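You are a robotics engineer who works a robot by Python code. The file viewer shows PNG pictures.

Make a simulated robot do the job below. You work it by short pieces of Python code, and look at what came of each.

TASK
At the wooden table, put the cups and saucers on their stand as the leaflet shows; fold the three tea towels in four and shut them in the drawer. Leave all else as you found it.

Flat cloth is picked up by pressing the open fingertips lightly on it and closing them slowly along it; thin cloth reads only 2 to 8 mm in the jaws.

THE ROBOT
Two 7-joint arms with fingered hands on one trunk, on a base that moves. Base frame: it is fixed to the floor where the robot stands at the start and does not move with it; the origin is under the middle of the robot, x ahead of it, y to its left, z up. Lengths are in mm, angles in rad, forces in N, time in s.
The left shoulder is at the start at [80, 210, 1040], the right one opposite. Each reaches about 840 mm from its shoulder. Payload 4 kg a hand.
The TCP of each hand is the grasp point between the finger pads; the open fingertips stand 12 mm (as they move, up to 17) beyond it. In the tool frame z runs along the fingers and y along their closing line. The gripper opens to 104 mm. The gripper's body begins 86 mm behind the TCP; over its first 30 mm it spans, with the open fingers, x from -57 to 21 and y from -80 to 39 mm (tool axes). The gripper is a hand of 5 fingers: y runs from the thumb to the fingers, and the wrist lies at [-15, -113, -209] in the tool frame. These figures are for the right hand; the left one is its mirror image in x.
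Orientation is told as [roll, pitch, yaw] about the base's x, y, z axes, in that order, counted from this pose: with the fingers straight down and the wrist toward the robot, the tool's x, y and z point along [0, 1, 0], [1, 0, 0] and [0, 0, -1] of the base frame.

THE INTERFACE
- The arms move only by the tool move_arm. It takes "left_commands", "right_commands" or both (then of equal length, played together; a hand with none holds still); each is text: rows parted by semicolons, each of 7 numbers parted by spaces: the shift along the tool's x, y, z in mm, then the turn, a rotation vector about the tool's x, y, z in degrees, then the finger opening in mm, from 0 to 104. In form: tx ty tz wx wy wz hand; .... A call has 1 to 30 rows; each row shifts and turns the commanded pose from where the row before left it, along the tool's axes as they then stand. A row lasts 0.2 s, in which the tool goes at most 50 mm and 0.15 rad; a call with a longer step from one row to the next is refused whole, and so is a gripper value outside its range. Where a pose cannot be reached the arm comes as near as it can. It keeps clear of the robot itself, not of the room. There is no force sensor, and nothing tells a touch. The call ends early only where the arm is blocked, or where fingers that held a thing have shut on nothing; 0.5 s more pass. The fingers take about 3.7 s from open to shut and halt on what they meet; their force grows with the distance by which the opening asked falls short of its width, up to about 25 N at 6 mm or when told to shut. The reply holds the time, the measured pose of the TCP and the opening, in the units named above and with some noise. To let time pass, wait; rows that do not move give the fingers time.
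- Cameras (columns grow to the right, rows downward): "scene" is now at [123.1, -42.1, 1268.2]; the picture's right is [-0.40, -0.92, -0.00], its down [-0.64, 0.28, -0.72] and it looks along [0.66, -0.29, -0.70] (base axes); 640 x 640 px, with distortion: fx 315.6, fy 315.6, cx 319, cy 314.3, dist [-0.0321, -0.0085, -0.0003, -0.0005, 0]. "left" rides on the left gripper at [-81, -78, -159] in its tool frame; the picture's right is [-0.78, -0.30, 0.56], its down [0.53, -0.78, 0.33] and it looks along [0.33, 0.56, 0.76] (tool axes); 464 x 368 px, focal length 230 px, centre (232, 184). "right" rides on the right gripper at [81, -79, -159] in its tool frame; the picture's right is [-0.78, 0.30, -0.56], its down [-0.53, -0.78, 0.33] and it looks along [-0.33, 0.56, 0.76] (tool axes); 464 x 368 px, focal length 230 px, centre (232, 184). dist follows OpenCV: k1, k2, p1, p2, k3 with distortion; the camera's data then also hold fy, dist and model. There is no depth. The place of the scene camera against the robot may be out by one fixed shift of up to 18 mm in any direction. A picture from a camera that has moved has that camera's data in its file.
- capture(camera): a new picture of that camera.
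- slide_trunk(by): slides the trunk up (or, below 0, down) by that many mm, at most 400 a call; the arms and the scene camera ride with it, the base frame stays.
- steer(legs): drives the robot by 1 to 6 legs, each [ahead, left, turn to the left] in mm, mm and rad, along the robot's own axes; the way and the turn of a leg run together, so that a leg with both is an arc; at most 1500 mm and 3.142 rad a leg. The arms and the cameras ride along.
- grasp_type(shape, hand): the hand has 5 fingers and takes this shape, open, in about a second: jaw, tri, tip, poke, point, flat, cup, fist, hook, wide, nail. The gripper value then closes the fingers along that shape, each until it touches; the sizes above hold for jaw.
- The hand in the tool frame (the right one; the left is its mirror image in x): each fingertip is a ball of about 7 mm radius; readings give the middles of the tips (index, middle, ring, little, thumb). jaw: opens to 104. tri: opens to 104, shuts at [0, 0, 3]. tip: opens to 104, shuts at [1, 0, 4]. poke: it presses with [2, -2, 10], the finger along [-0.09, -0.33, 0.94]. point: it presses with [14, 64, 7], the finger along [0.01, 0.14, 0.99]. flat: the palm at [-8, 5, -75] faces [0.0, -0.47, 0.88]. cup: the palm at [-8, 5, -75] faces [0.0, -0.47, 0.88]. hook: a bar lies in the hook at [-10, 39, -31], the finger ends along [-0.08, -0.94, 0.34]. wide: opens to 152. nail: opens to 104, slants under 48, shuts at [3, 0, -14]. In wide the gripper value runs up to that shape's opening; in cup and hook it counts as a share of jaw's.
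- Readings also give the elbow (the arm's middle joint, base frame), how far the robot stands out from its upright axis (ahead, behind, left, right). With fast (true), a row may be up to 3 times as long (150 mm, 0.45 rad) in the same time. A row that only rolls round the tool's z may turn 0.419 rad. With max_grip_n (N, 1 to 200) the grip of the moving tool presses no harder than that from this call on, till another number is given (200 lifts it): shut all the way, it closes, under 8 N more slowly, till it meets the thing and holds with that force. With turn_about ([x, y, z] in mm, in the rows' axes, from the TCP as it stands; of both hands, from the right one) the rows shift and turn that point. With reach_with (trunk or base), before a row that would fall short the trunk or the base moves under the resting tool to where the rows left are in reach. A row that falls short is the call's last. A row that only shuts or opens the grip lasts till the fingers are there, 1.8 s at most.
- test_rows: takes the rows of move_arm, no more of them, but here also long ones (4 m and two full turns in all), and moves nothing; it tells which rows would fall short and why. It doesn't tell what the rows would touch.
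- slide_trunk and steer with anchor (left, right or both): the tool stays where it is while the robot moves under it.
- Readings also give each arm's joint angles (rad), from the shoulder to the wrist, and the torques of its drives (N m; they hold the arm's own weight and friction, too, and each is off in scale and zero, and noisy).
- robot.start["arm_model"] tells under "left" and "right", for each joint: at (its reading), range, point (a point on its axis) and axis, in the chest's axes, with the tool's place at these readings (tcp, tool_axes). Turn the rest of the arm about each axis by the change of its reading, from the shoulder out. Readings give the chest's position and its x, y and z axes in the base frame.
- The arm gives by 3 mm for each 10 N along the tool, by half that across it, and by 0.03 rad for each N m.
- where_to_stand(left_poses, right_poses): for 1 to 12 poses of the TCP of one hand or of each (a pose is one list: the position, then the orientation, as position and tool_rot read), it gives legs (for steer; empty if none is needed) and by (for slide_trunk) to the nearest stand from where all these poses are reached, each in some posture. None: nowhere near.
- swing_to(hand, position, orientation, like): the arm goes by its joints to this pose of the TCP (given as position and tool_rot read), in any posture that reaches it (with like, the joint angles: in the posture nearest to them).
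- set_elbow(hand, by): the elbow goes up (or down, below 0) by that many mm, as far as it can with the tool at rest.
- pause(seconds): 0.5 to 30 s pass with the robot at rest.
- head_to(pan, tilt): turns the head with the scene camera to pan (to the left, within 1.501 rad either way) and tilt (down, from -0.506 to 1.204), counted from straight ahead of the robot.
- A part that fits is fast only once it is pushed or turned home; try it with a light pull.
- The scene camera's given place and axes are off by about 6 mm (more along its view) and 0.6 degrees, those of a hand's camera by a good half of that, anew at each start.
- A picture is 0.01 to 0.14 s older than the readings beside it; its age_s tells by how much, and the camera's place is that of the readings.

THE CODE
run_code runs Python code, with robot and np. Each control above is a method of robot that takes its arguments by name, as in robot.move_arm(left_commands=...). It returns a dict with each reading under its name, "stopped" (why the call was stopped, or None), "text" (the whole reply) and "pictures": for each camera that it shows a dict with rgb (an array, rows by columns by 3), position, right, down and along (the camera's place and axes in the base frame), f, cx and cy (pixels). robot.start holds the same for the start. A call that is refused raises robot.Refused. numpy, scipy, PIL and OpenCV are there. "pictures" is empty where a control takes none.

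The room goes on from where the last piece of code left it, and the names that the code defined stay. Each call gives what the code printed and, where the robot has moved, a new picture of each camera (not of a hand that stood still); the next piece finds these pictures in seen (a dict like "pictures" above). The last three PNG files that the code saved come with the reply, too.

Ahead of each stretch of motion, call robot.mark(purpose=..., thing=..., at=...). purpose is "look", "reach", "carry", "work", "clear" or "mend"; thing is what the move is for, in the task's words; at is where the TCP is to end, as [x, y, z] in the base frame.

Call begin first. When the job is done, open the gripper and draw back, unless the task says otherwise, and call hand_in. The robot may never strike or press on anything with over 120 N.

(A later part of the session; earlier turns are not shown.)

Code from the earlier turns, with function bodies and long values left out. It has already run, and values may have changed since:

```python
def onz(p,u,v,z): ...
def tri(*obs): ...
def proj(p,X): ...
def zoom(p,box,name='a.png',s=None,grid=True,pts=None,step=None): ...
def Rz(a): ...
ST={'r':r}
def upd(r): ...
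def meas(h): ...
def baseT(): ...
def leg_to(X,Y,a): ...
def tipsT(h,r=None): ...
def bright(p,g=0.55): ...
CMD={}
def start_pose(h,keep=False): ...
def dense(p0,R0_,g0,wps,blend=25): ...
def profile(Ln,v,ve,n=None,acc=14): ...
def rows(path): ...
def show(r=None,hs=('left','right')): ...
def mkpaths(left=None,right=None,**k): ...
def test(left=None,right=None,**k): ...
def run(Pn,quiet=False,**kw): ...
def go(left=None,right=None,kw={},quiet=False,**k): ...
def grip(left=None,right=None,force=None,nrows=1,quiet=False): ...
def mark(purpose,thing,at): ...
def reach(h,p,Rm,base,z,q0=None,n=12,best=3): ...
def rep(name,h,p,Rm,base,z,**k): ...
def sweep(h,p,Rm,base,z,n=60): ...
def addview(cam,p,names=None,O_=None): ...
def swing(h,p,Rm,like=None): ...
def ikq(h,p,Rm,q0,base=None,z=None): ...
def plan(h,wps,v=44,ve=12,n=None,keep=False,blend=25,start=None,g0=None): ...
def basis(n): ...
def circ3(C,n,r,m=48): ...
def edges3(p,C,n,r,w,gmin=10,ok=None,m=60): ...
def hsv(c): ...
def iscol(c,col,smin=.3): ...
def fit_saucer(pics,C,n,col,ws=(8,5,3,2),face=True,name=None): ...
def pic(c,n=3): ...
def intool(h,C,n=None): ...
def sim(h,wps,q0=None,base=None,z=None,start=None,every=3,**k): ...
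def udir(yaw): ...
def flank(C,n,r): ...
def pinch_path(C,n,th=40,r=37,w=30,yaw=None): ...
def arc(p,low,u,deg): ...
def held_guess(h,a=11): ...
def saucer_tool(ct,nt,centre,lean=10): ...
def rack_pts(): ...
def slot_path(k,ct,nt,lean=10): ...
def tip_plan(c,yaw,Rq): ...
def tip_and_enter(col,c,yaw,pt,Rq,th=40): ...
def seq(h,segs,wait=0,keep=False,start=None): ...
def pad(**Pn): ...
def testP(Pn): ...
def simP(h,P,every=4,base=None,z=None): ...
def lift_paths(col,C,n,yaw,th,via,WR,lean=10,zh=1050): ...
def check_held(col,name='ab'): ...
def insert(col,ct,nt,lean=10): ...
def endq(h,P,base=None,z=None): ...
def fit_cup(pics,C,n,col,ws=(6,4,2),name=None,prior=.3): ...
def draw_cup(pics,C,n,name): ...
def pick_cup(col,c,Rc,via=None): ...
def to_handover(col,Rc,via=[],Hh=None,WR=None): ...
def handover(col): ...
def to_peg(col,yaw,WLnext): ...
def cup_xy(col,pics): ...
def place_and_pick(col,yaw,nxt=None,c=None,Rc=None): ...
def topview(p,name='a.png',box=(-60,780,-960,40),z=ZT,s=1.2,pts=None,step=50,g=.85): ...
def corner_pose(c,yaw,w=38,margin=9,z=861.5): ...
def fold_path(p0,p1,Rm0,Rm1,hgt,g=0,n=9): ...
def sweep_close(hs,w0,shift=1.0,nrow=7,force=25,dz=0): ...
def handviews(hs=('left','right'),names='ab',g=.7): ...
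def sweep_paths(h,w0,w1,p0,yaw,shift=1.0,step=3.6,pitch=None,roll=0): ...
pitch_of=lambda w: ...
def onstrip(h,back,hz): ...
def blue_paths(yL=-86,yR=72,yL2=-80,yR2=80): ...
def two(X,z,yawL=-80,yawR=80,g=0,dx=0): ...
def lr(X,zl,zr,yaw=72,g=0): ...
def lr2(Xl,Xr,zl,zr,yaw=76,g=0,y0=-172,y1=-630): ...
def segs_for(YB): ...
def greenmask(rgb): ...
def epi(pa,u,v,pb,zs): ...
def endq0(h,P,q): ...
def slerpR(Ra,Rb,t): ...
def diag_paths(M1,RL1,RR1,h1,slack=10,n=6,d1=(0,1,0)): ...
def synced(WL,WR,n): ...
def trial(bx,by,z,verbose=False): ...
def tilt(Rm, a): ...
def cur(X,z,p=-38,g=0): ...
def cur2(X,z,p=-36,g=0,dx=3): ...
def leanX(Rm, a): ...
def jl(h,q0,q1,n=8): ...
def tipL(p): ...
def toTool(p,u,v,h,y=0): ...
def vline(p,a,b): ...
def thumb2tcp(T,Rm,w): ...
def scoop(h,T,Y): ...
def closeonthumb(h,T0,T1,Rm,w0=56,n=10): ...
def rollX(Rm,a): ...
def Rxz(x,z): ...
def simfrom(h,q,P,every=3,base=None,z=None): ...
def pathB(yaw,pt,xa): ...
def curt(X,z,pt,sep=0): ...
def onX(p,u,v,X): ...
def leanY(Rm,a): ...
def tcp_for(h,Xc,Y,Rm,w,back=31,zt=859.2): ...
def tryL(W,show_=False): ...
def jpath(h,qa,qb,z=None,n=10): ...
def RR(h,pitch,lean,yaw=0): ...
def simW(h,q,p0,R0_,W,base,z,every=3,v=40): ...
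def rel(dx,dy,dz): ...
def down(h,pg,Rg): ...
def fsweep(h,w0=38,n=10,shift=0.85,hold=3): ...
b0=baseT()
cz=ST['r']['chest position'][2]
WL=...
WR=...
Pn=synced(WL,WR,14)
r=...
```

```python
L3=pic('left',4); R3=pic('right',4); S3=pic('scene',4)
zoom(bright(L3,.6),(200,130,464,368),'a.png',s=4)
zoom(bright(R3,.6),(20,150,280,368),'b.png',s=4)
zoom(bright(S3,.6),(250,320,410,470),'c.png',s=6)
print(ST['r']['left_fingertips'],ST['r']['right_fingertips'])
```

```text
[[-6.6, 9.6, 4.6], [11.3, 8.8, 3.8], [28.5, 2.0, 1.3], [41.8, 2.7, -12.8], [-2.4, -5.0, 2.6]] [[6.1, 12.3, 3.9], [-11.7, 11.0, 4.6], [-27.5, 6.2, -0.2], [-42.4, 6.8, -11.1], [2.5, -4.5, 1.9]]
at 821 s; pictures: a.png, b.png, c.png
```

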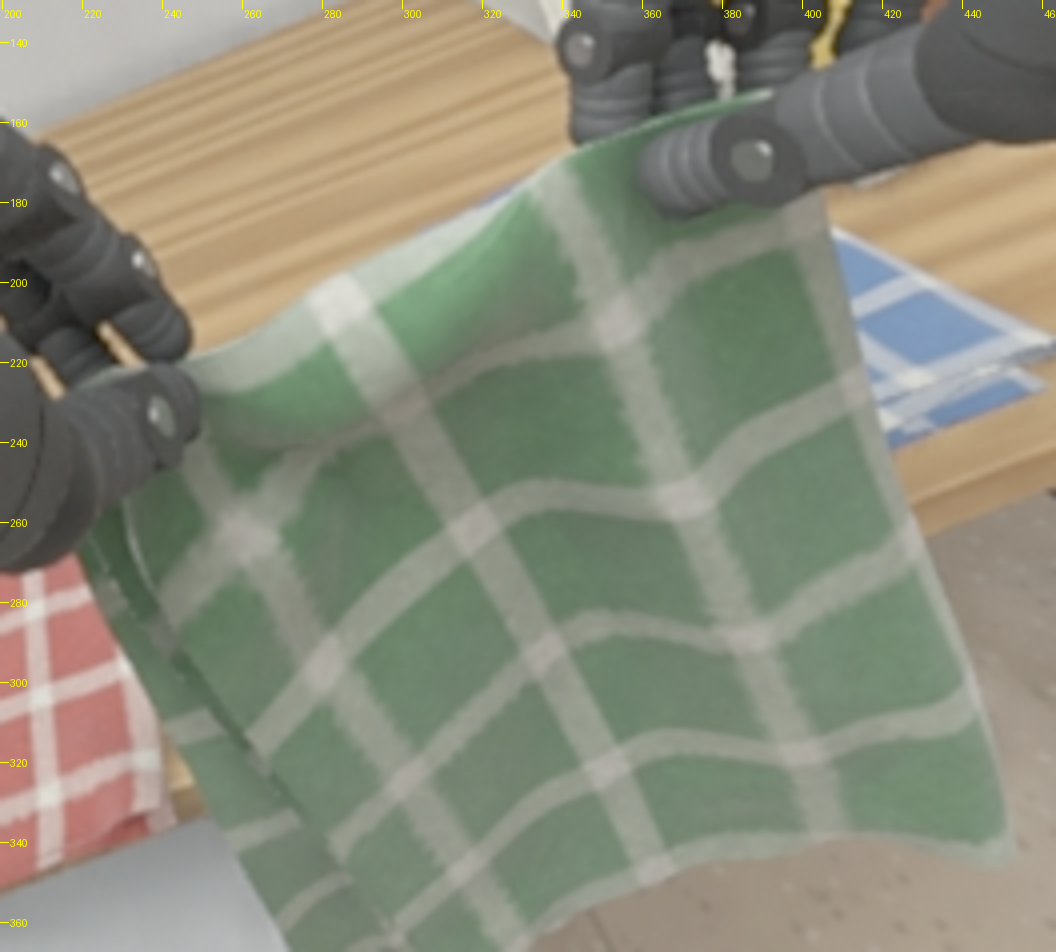

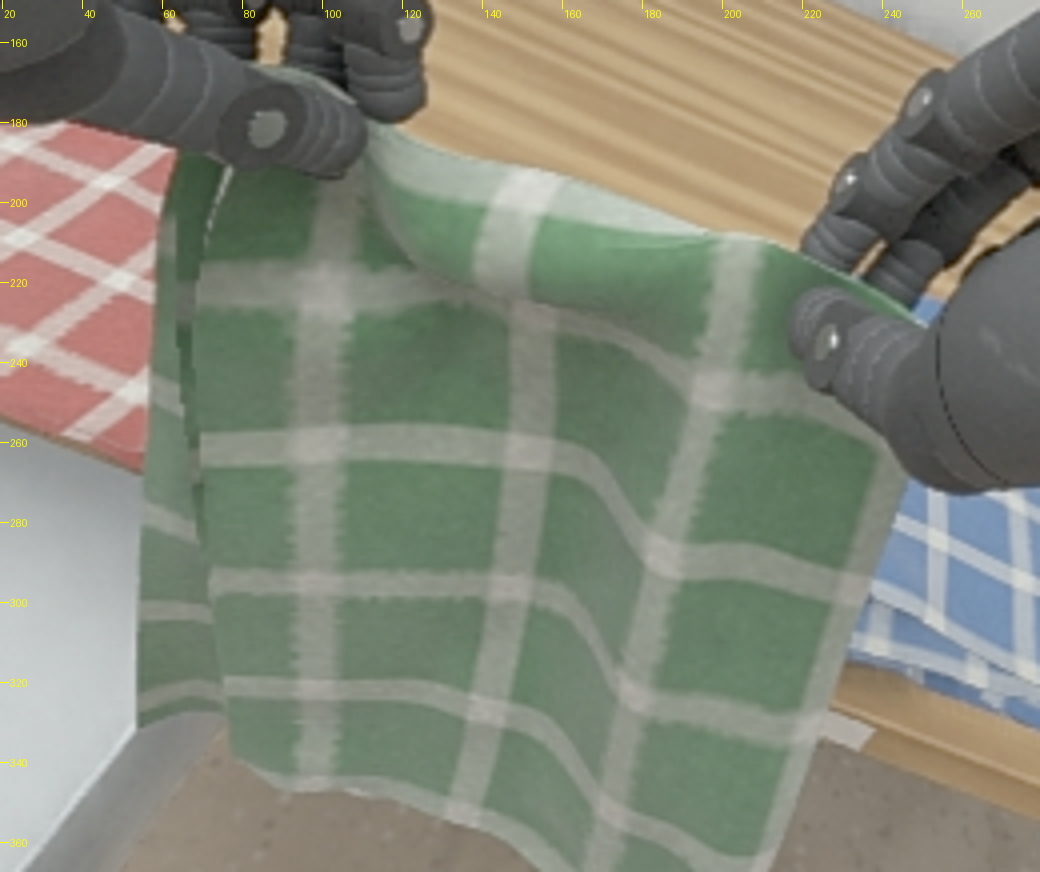

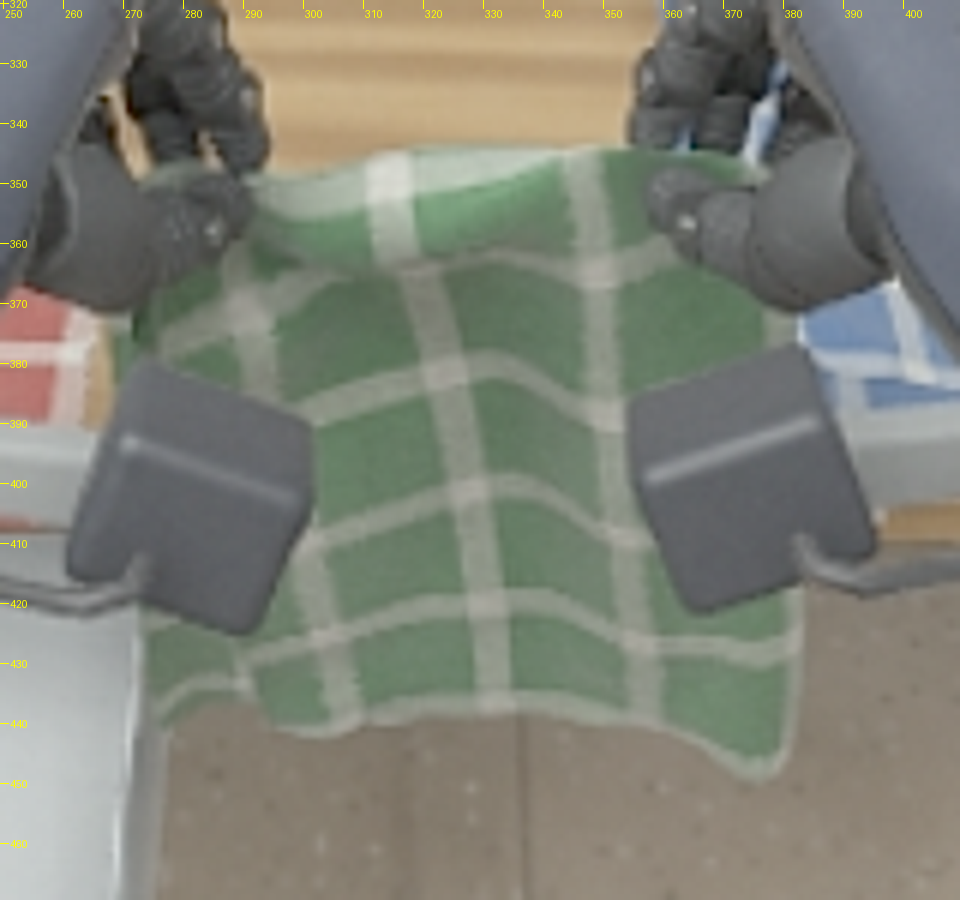

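```python
print('bottom pair L',tri((S3,275,440),(R3,53,331)))
print('top L',tri((S3,292,437),(R3,77,339)))
print(tri((S3,305,440),(R3,98,345),(L3,329,365)))
print(tri((S3,330,437),(R3,135,353),(L3,362,347)))
print(tri((S3,355,440),(L3,406,338)))
print('right corner',tri((S3,378,447),(L3,452,342)))
print('row3',tri((R3,99,295),(L3,300,324)),tri((R3,145,297),(L3,335,292)),tri((R3,177,323),(L3,386,288)),tri((R3,221,331),(L3,427,265)))
print('row1',tri((R3,101,222),(L3,260,263)),tri((R3,198,247),(L3,354,210)))
print('crease',tri((R3,151,197),(L3,284,205)),tri((R3,204,210),(L3,336,172)))
print(tipsT('left').round(),tipsT('right').round())
```

```text
bottom pair L (array([ -98.7, -568.2,  868.4]), [0.9, 0.9])
top L (array([-104.9, -603.5,  890.6]), [2.6, 2.6])
(array([-100.4, -628.1,  877. ]), [2.5, 0.4, 2.1])
(array([ -96.5, -674.5,  881.5]), [1.6, 0.8, 0.9])
(array([-111.7, -718.2,  902.8]), [1.4, 1.4])
right corner (array([-124.2, -758. ,  897.5]), [1.0, 1.0])
row3 (array([ -95.2, -617.2,  973. ]), [0.2, 0.2]) (array([ -86.9, -663.6,  987.4]), [1.1, 1.1]) (array([-104.4, -705.7,  994.2]), [0.8, 0.8]) (array([ -96. , -753.2,  992.3]), [0.2, 0.2])
row1 (array([ -90.6, -606.3, 1072.8]), [0.2, 0.2]) (array([ -89.1, -694.4, 1087.4]), [0.3, 0.3])
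crease (array([ -86. , -642.3, 1116.7]), [0.3, 0.3]) (array([ -86.9, -686.7, 1126.7]), [1.0, 1.0])
[[ -80. -608. 1122.]
 [ -78. -591. 1117.]
 [ -83. -574. 1110.]
 [ -86. -557. 1118.]
 [ -93. -604. 1115.]] [[ -77. -705. 1126.]
 [ -75. -722. 1119.]
 [ -79. -738. 1116.]
 [ -81. -756. 1121.]
 [ -92. -709. 1118.]]
at 821 s; pictures: none, as the robot has not moved
```

```python
r=upd(robot.steer(legs=[leg_to(-800,-293,0.0)])); CMD.clear(); show(r)
if not r['stopped']:
    r=upd(robot.slide_trunk(by=-104)); show(r)
```

```text
t 824.4 stopped: None base [-790.464, -286.518, -0.023] chest z 1221.5
  left [-364.7 -236.8 1119.5] rpy [-20.3 -28.2  -1.8] w 0.2 jaw elbow [-609. -118.  940.] q [-0.38, 0.43, -0.02, 2.44, -0.08, -1.68, 0.37] err  
  right [-367.2 -348.2 1121.9] rpy [ 19.8 -28.1  -1.7] w 6.2 jaw elbow [-633. -409.  947.] q [-0.77, 0.48, 0.35, 2.43, -0.21, -1.68, 0.22] err  
t 826.3 stopped: None base [-790.464, -286.518, -0.023] chest z 1117.5
  left [-364.6 -237.4 1015.9] rpy [-20.3 -28.2  -1.8] w 0.2 jaw elbow [-609. -119.  837.] q [-0.38, 0.43, -0.02, 2.44, -0.08, -1.69, 0.36] err  
  right [-367.  -349.2 1018.2] rpy [ 19.8 -28.1  -1.8] w 6.2 jaw elbow [-633. -409.  843.] q [-0.76, 0.48, 0.35, 2.43, -0.21, -1.68, 0.22] err
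at 826 s; pictures: scene, right, left
```

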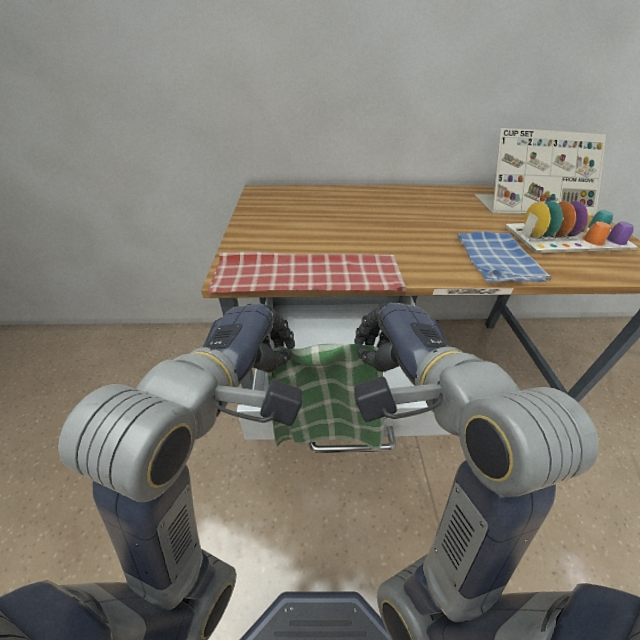

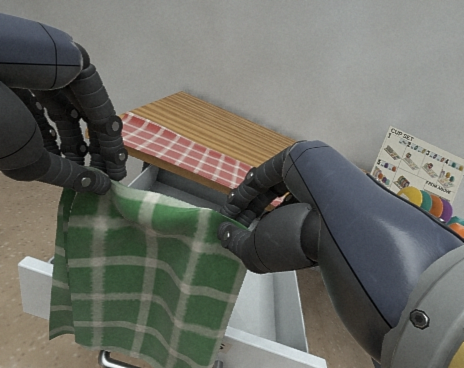

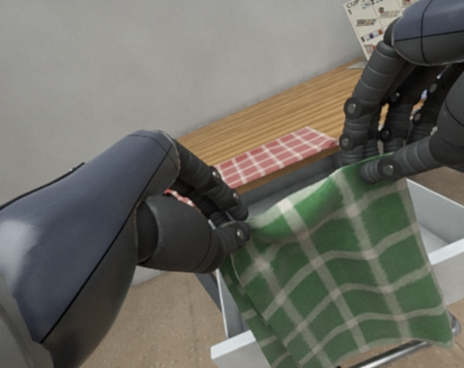

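```python
S4=pic('scene',4); R4=pic('right',3); L4=pic('left',3)
DP=np.array([(-5,-157,805),(-5,-552,805),(-318,-157,805),(-318,-552,805),(-5,10,851),(-5,-600,851),(-5,-600,823),(-5,-157,823),(-380,-272,747),(-380,-432,747),(-340,-575,819),(-340,-135,819),(-5,-157,715),(-5,-552,715)],float)
zoom(bright(S4,.7),(180,240,460,470),'a.png',s=4,pts=proj(S4,DP))
zoom(bright(R4,.7),(0,80,340,368),'b.png',s=3,pts=proj(R4,DP))
zoom(bright(L4,.7),(150,100,464,368),'c.png',s=3,pts=proj(L4,DP))
def layW(h,Y,lean,Ystart):
    f=lambda t:20+(lean-20)*t
    return [((-305,Ystart*.6+Y*.4,1002),RR(h,-25,f(.15)),0),((-235,Y,962),RR(h,-20,f(.4)),0),((-172,Y,902),RR(h,-14,f(.7)),0),((-122,Y,830),RR(h,-9,f(.95)),0),((-85,Y,782),RR(h,-6,lean),0)]
Pn=synced(layW('left',-230,5,-237),layW('right',-342,36,-349),18)
print(endq('left',Pn['left']),endq('right',Pn['right'])); testP(Pn)
```

```text
([-0.23, 0.84, 0.02, 0.91, -0.13, -1.0, 0.28], np.float64(0.15), np.float64(0.3), np.float64(0.13), 838) ([-0.3, 0.86, 0.59, 0.8, 0.33, -0.94, -0.21], np.float64(0.16), np.float64(0.2), np.float64(0.14), 844)
18 rows: every row is in reach
at 827 s; pictures: scene, a.png, b.png, c.png
```

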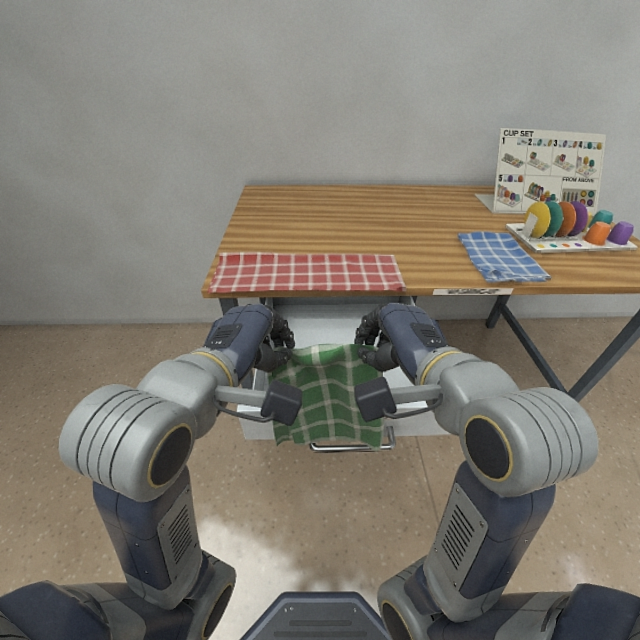

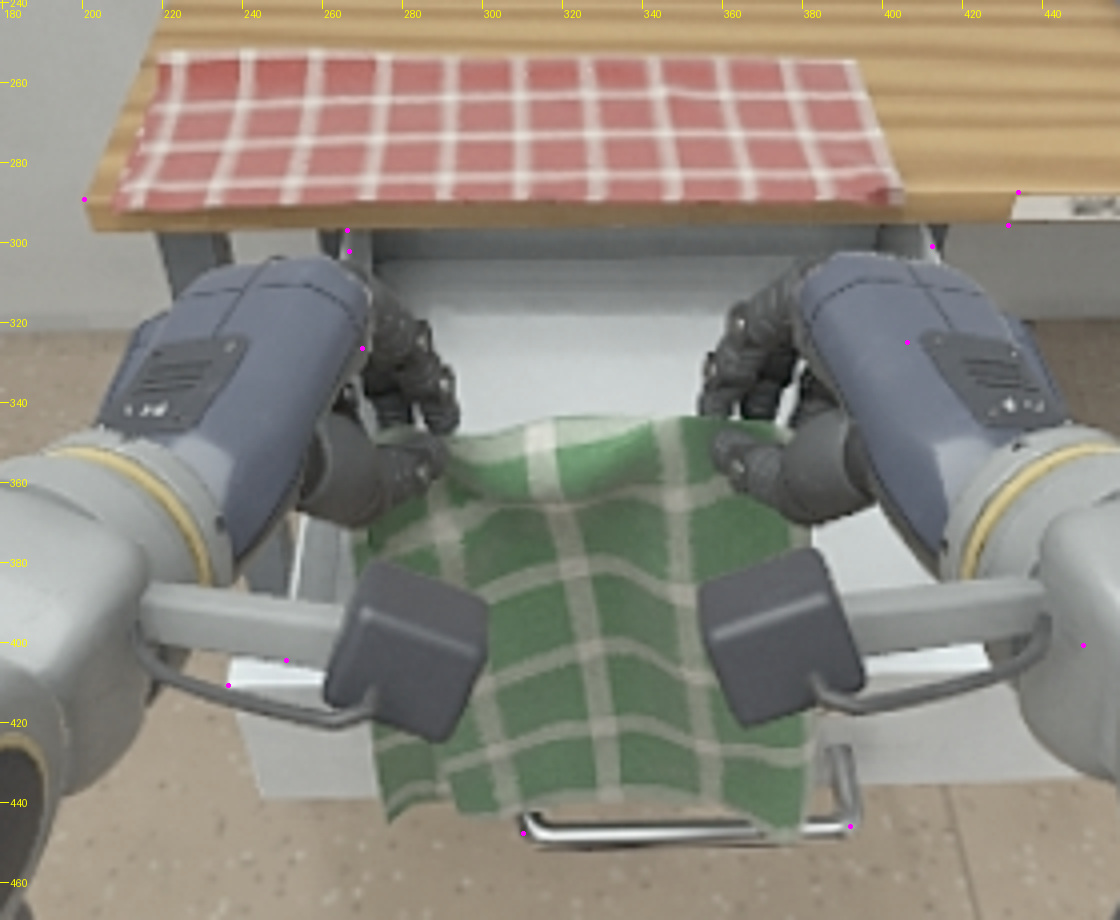

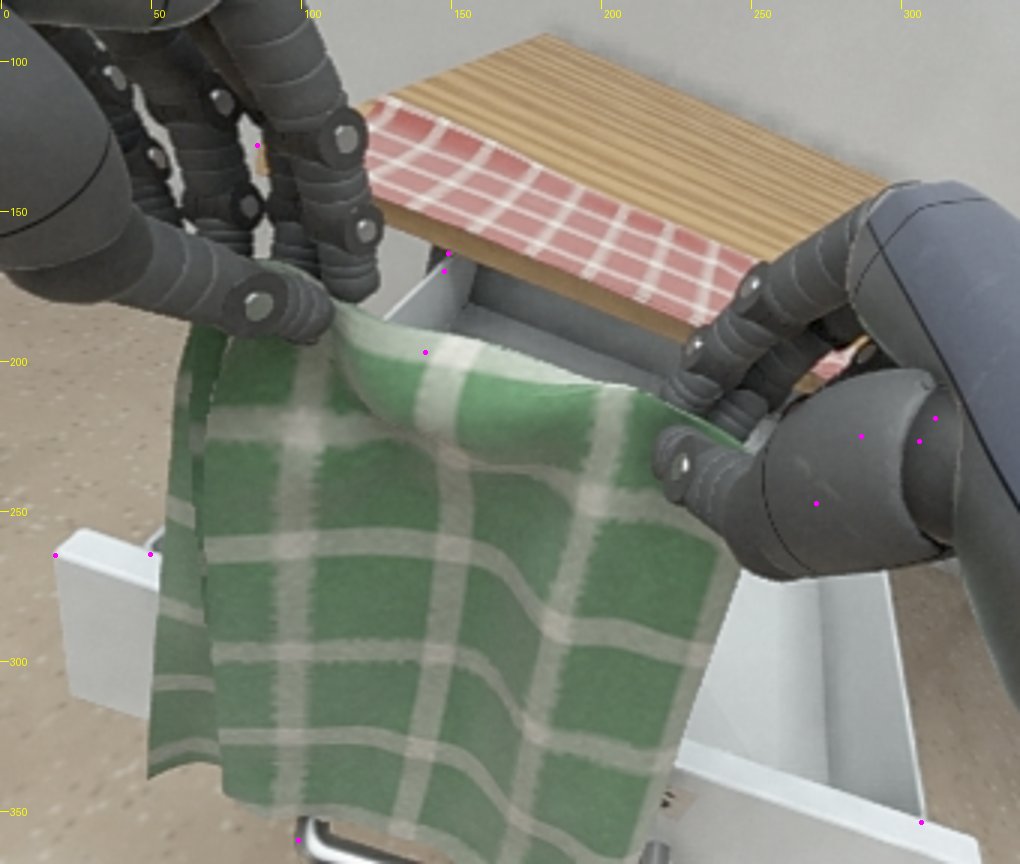

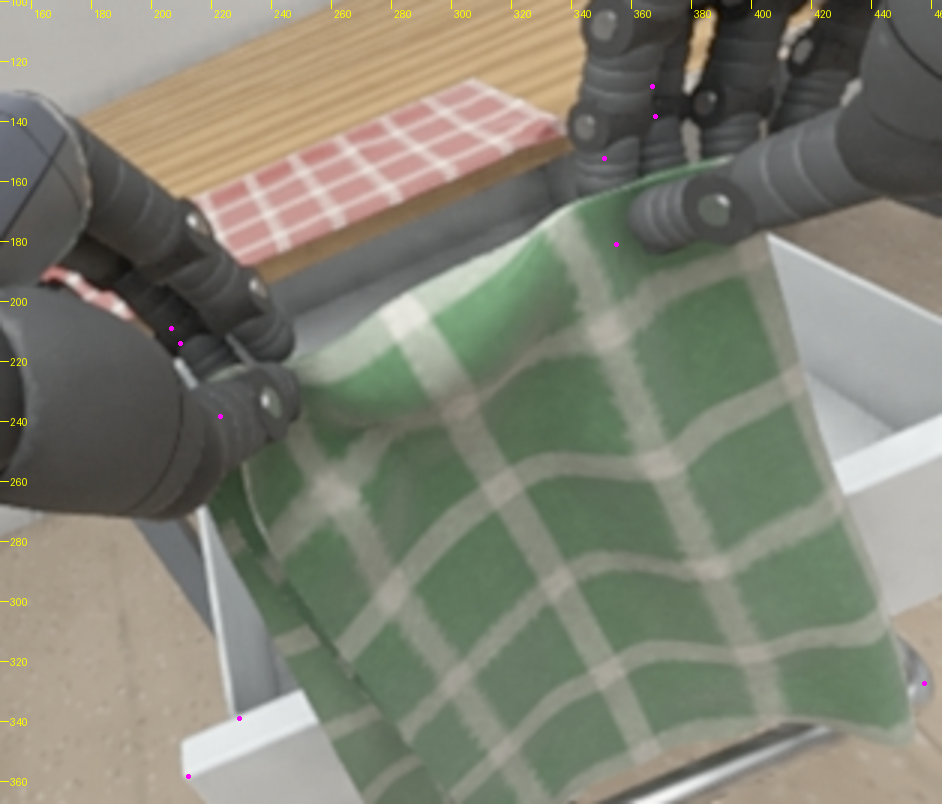

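```python
Pn=synced(layW('left',-230,5,-237),layW('right',-342,36,-349),18)
mark('carry','green tea towel',(-55,-342,745))
r=run(Pn)
```

```text
t 830.5 stopped: None base [-790.464, -286.518, -0.023] chest z 1117.5
  left [ -84.3 -230.3  781.8] rpy [-5.  -6.3 -0.2] w 0.0 jaw elbow [-506. -128.  901.] q [-0.23, 0.83, 0.02, 0.93, -0.12, -1.0, 0.28] err [ 0.7 -0.3 -0.2] 0.3
  right [ -84.2 -341.6  781.4] rpy [35.8 -6.4  0.1] w 1.8 jaw elbow [-514. -429.  907.] q [-0.3, 0.85, 0.57, 0.82, 0.34, -0.94, -0.21] err [ 0.8  0.4 -0.6] 0.5
at 831 s; pictures: scene, right, left
```

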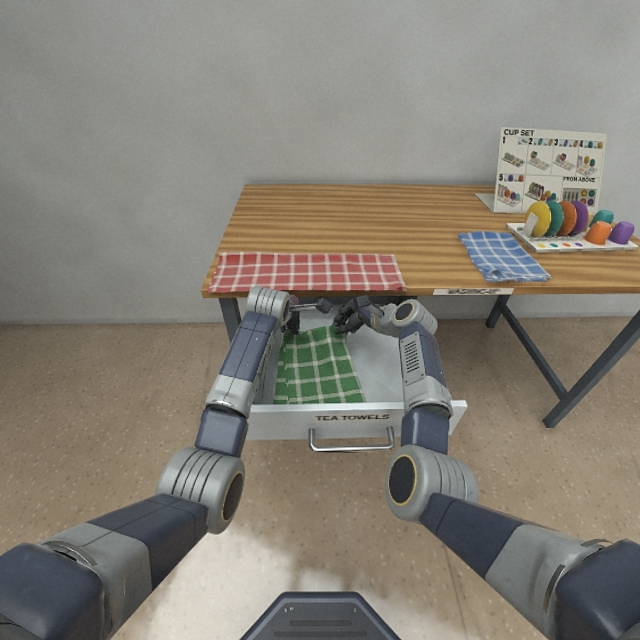

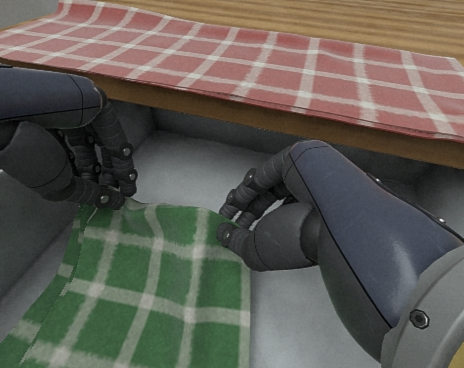

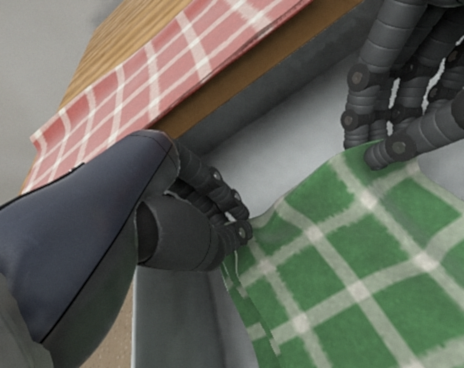

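```python
L5=pic('left',4); R5=pic('right',4); S5=pic('scene',4)
zoom(bright(L5,.6),(200,130,464,368),'a.png',s=4)
zoom(bright(R5,.6),(0,150,280,368),'b.png',s=4)
zoom(bright(S5,.6),(250,290,410,420),'c.png',s=6)
```

```text
at 831 s; pictures: a.png, b.png, c.png
```

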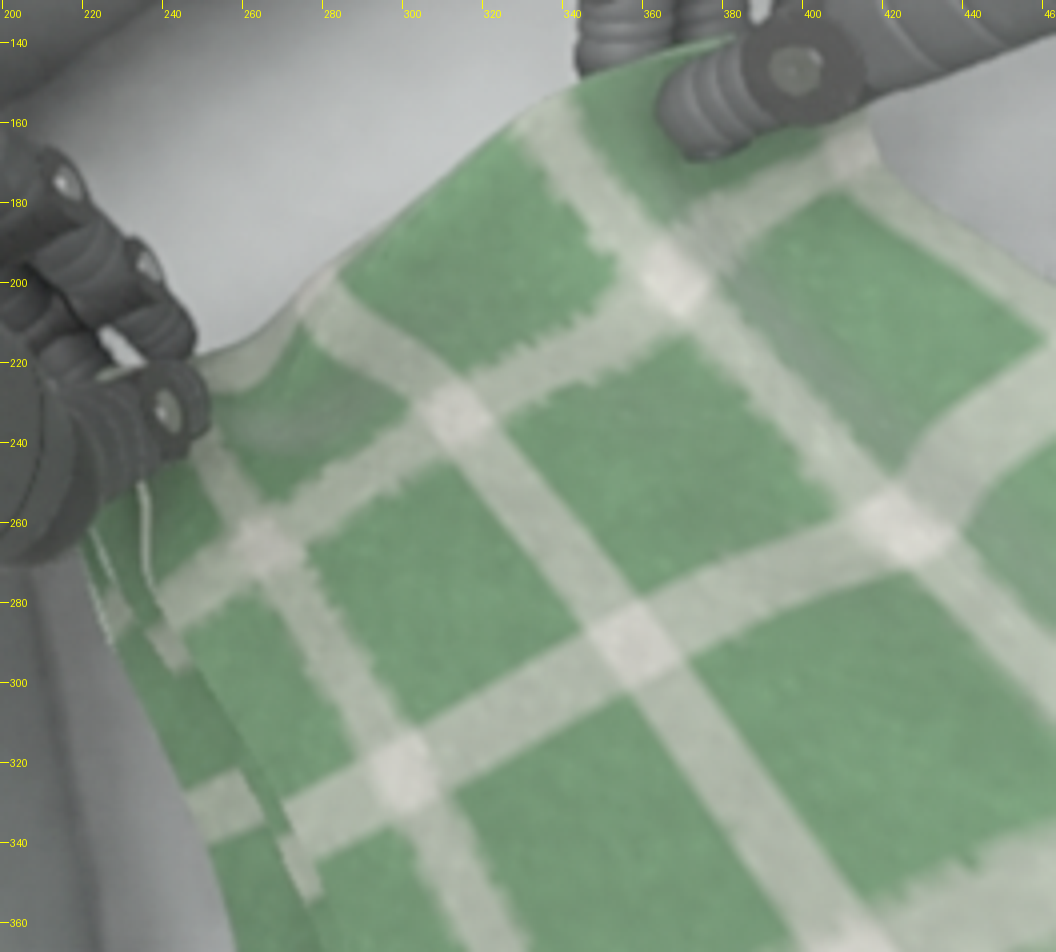

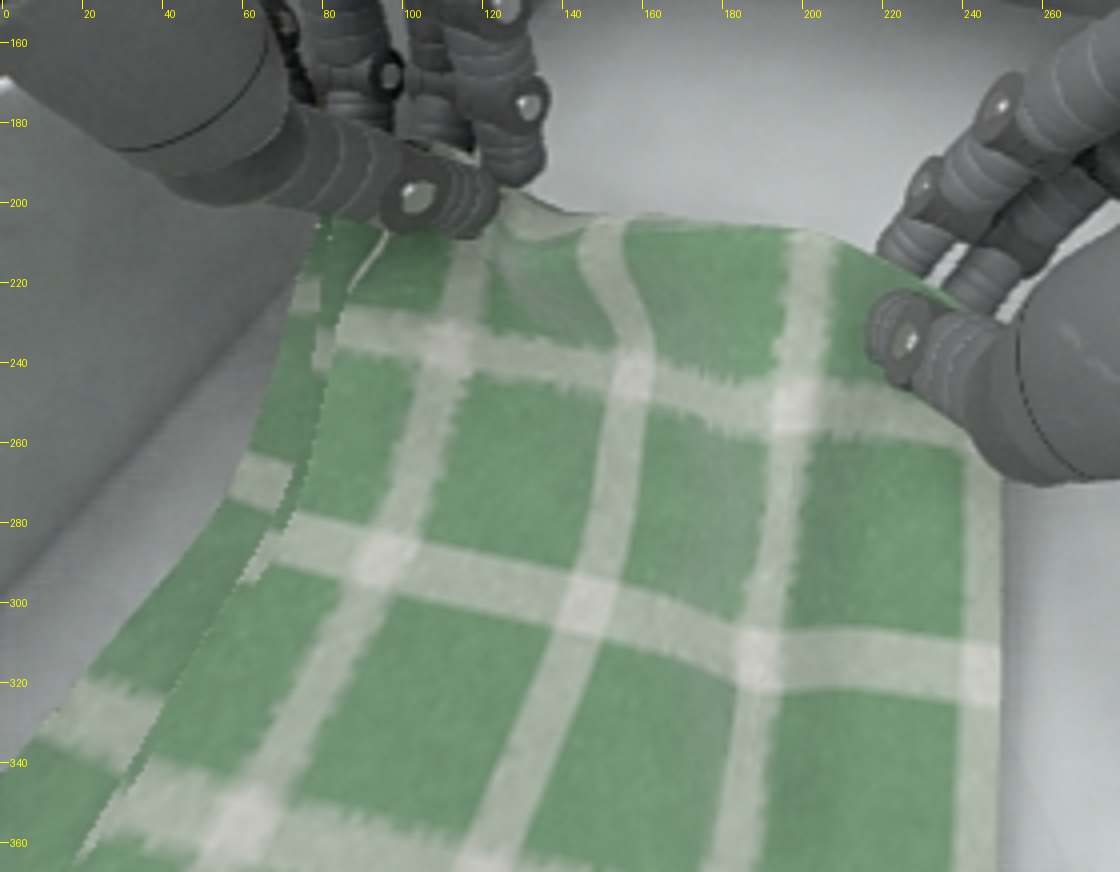

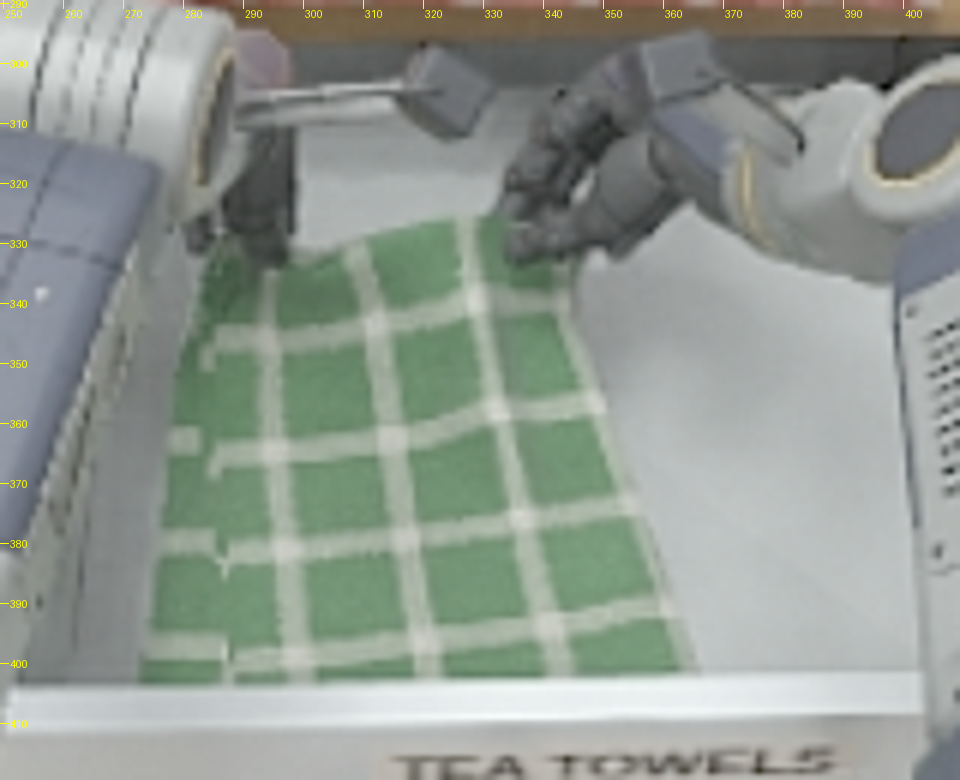

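```python
print('row1',tri((L5,264,266),(R5,112,236),(S5,293.5,345.5)),tri((L5,313,233),(R5,157,244),(S5,311.5,343.5)),tri((L5,368,198),(R5,197,251),(S5,328.5,339)))
print('row2',tri((L5,300,323),(R5,95,289),(S5,295,364.5)),tri((L5,358,291),(R5,146,301),(S5,314.5,362)),tri((L5,425,262),(R5,188,314),(S5,332,357.5)))
print('row3',tri((R5,58,354),(S5,297.5,381)),tri((L5,414,367),(R5,121,367),(S5,317,379)))
for z in (722,730):
    print(z,[onz(S5,u,v,z).round() for u,v in ((298.5,399),(320,396.5),(341,393.5),(360,390.5),(273,397))])
```

```text
row1 (array([-107.3, -229.9,  744. ]), [0.4, 0.9, 0.8]) (array([-102.1, -276.7,  746. ]), [0.8, 0.6, 0.7]) (array([-105.5, -320.2,  766.1]), [1.0, 0.4, 0.9])
row2 (array([-150.4, -234. ,  721.1]), [0.1, 0.1, 0.2]) (array([-145.4, -283.8,  723.3]), [0.1, 0.7, 0.8]) (array([-146.9, -327.4,  742.2]), [0.2, 0.4, 0.6])
row3 (array([-199.9, -240.4,  721. ]), [1.4, 1.4]) (array([-192. , -288.9,  716.1]), [0.7, 0.4, 0.4])
722 [array([-252., -245.,  722.]), array([-246., -295.,  722.]), array([-239., -344.,  722.]), array([-232., -389.,  722.]), array([-246., -187.,  722.])]
730 [array([-257., -246.,  730.]), array([-251., -294.,  730.]), array([-244., -343.,  730.]), array([-237., -387.,  730.]), array([-251., -188.,  730.])]
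at 831 s; pictures: none, as the robot has not moved
```

```python
def setdown(h,p,Rm,w=28,up=((-22,0,45),(-50,0,125)),n0=4):
    P=plan(h,[(p,Rm,0)],n=n0,v=20,ve=6); y=Rm[:,1].copy(); y[2]=0; y/=np.linalg.norm(y)
    P+= [(np.array(p)+y*(w/2-3)*i/5,Rm,4+(w-4)*i/5) for i in range(1,6)]; P+=[P[-1]]
    return P
Pn=dict(left=setdown('left',(-63,-230,738),RR('left',-9,5)),right=setdown('right',(-63,-342,742),RR('right',-9,36)))
if testP(Pn):
    r=run(Pn); handviews()
```

```text
10 rows: every row is in reach
t 832.9 stopped: None base [-790.464, -286.518, -0.023] chest z 1117.5
  left [ -52.3 -229.7  737.3] rpy [-5.2 -8.8  0.2] w 27.6 jaw elbow [-492. -129.  914.] q [-0.21, 0.9, 0.01, 0.65, -0.15, -0.75, 0.32] err [-0.3  0.3 -0.7] 0.3
  right [ -52.3 -342.   741.8] rpy [36.2 -8.5 -0.2] w 28.0 jaw elbow [-487. -445.  932.] q [-0.2, 0.96, 0.58, 0.46, 0.44, -0.72, -0.42] err [-0.3 -0.  -0.2] 0.6
at 833 s; pictures: scene, right, left, a.png, b.png
```

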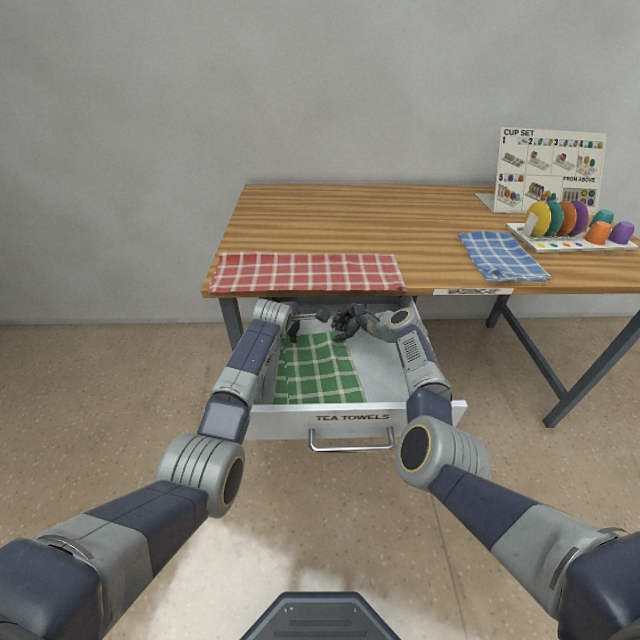

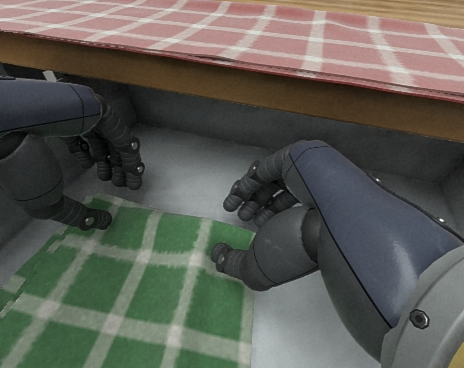

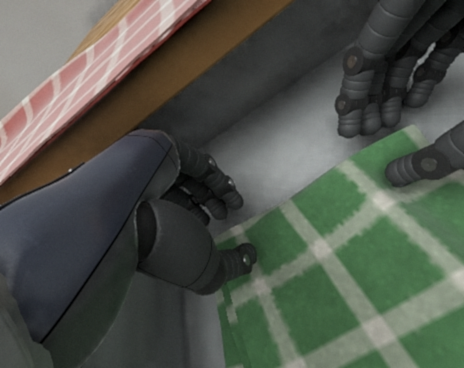

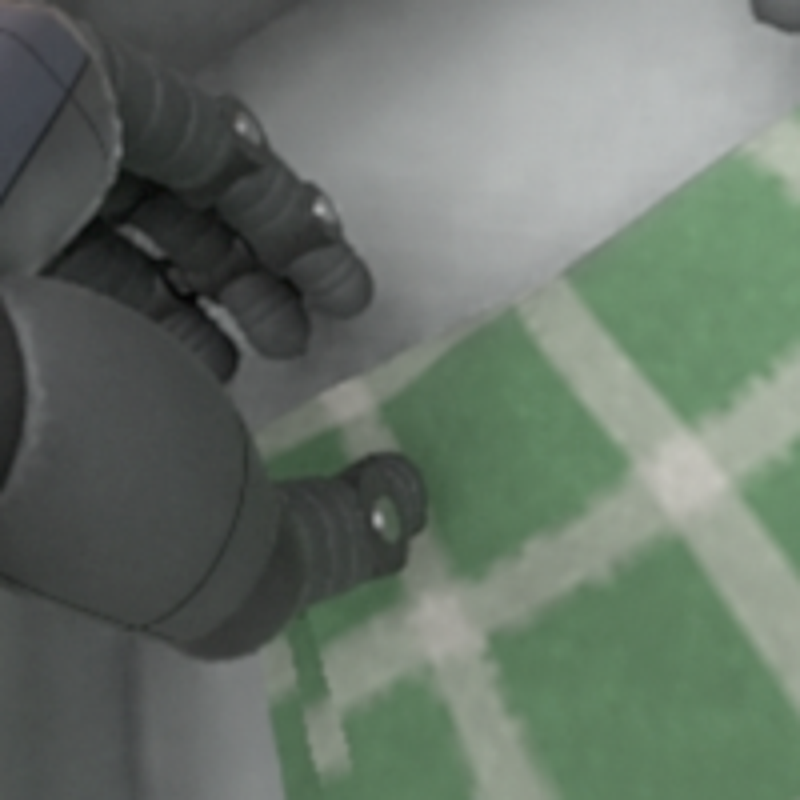

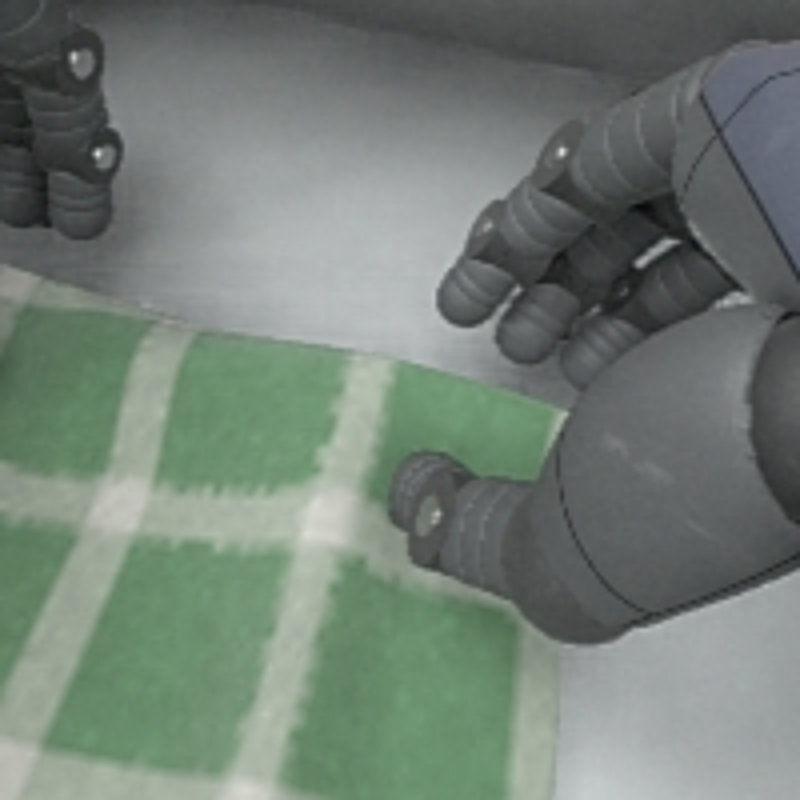

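```python
b=baseT()
WL=[((-72,-231,785),RR('left',-9,8),30),((-98,-231,850),RR('left',-6,16),38),((-108,-247,900),RR('left',-3,22),38)]
WR=[((-72,-343,788),RR('right',-9,33),30),((-98,-346,850),RR('right',-6,25),38),((-110,-359,900),RR('right',-3,18),38)]
Pn=synced(WL,WR,8)
if testP(Pn):
    mark('clear','green tea towel',WR[-1][0])
    r=run(Pn)
    if not r['stopped']:
        r=upd(robot.slide_trunk(by=104)); CMD.clear(); show(r)
```

```text
8 rows: every row is in reach
t 834.9 stopped: None base [-790.464, -286.518, -0.023] chest z 1117.7
  left [-108.4 -247.9  901. ] rpy [-21.6  -2.8  -0.3] w 37.2 jaw elbow [-486. -131.  923.] q [-0.21, 0.93, 0.12, 1.16, 0.13, -1.33, 0.26] err [-0.4 -0.9  1. ] 0.5
  right [-111.1 -359.1  900.7] rpy [18.1 -3.2  0.1] w 37.8 jaw elbow [-495. -409.  935.] q [-0.36, 0.98, 0.41, 1.14, -0.07, -1.35, 0.06] err [-1.1 -0.1  0.7] 0.3
t 836.8 stopped: None base [-790.464, -286.518, -0.023] chest z 1221.0
  left [-107.9 -247.2 1003.4] rpy [-21.6  -2.8  -0.3] w 37.2 jaw elbow [-486. -131. 1026.] q [-0.21, 0.93, 0.12, 1.16, 0.13, -1.33, 0.25] err  
  right [-110.2 -359.  1003.2] rpy [18.2 -3.1  0.1] w 37.8 jaw elbow [-495. -407. 1040.] q [-0.37, 0.98, 0.43, 1.14, -0.08, -1.35, 0.05] err
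at 837 s; pictures: scene, right, left
```

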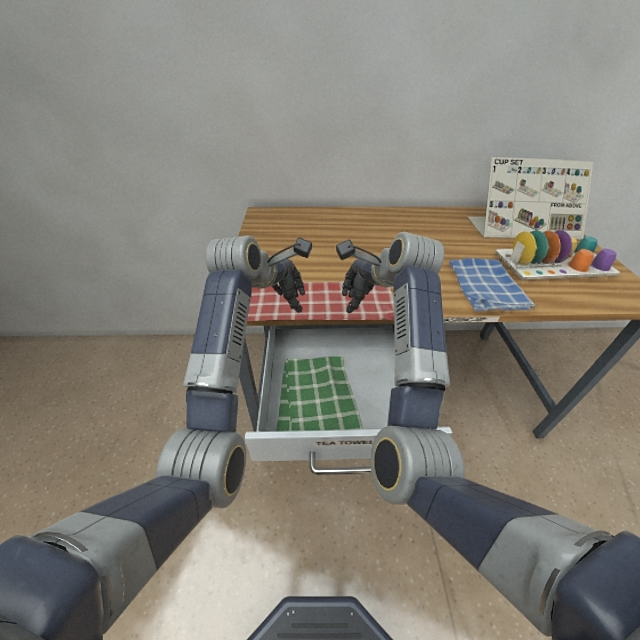

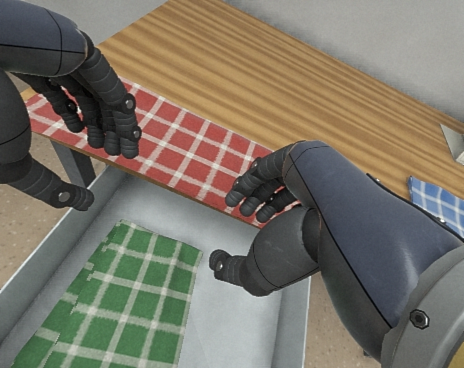

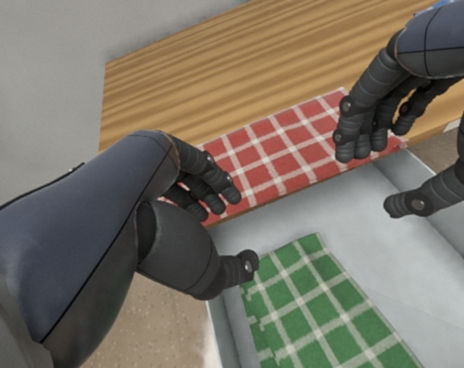

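```python
mark('reach','blue tea towel',(262,-899,868))
r=upd(robot.steer(legs=[leg_to(-468,-840,0.0)])); CMD.clear(); show(r)
```

```text
t 840.5 stopped: None base [-480.877, -847.578, -0.029] chest z 1221.0
  left [ 203.2 -811.9 1005. ] rpy [-21.7  -2.9  -0.5] w 37.2 jaw elbow [-173. -695. 1026.] q [-0.21, 0.93, 0.12, 1.16, 0.13, -1.33, 0.26] err  
  right [ 200.3 -923.4 1004.9] rpy [18.1 -3.2 -0.1] w 37.8 jaw elbow [-184. -971. 1040.] q [-0.37, 0.98, 0.43, 1.14, -0.08, -1.35, 0.05] err
at 840 s; pictures: scene, right, left
```

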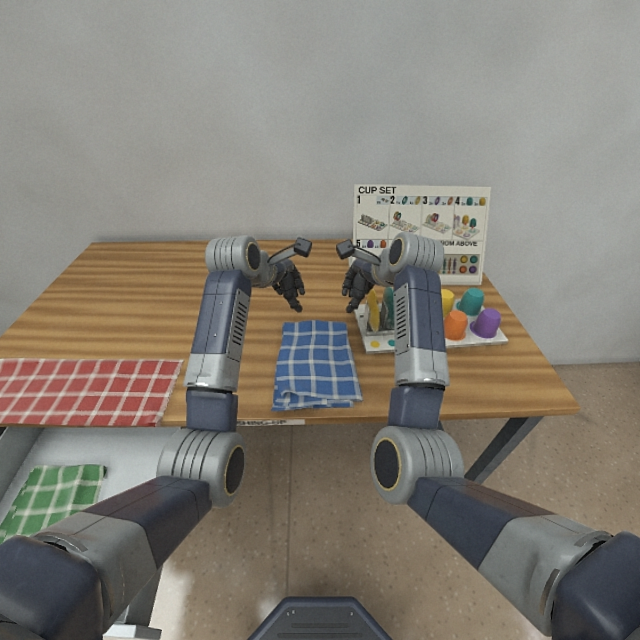

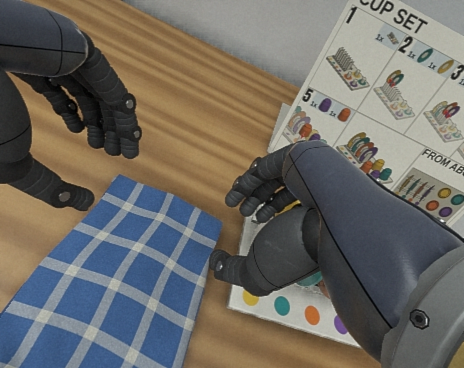

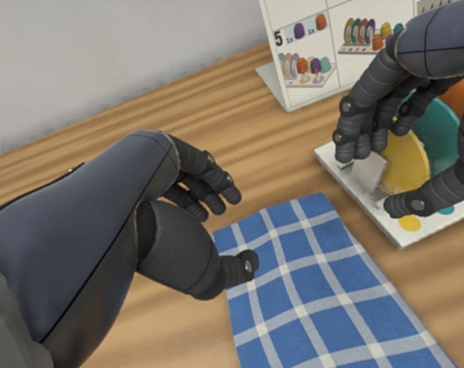

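```python
L6=pic('left',4); R6=pic('right',4); S6=pic('scene',4)
zoom(bright(L6,.8),(200,120,464,330),'a.png',s=4)
zoom(bright(R6,.8),(40,150,300,340),'b.png',s=4)
zoom(bright(S6,.8),(260,270,420,420),'c.png',s=7)
```

```text
at 840 s; pictures: a.png, b.png, c.png
```

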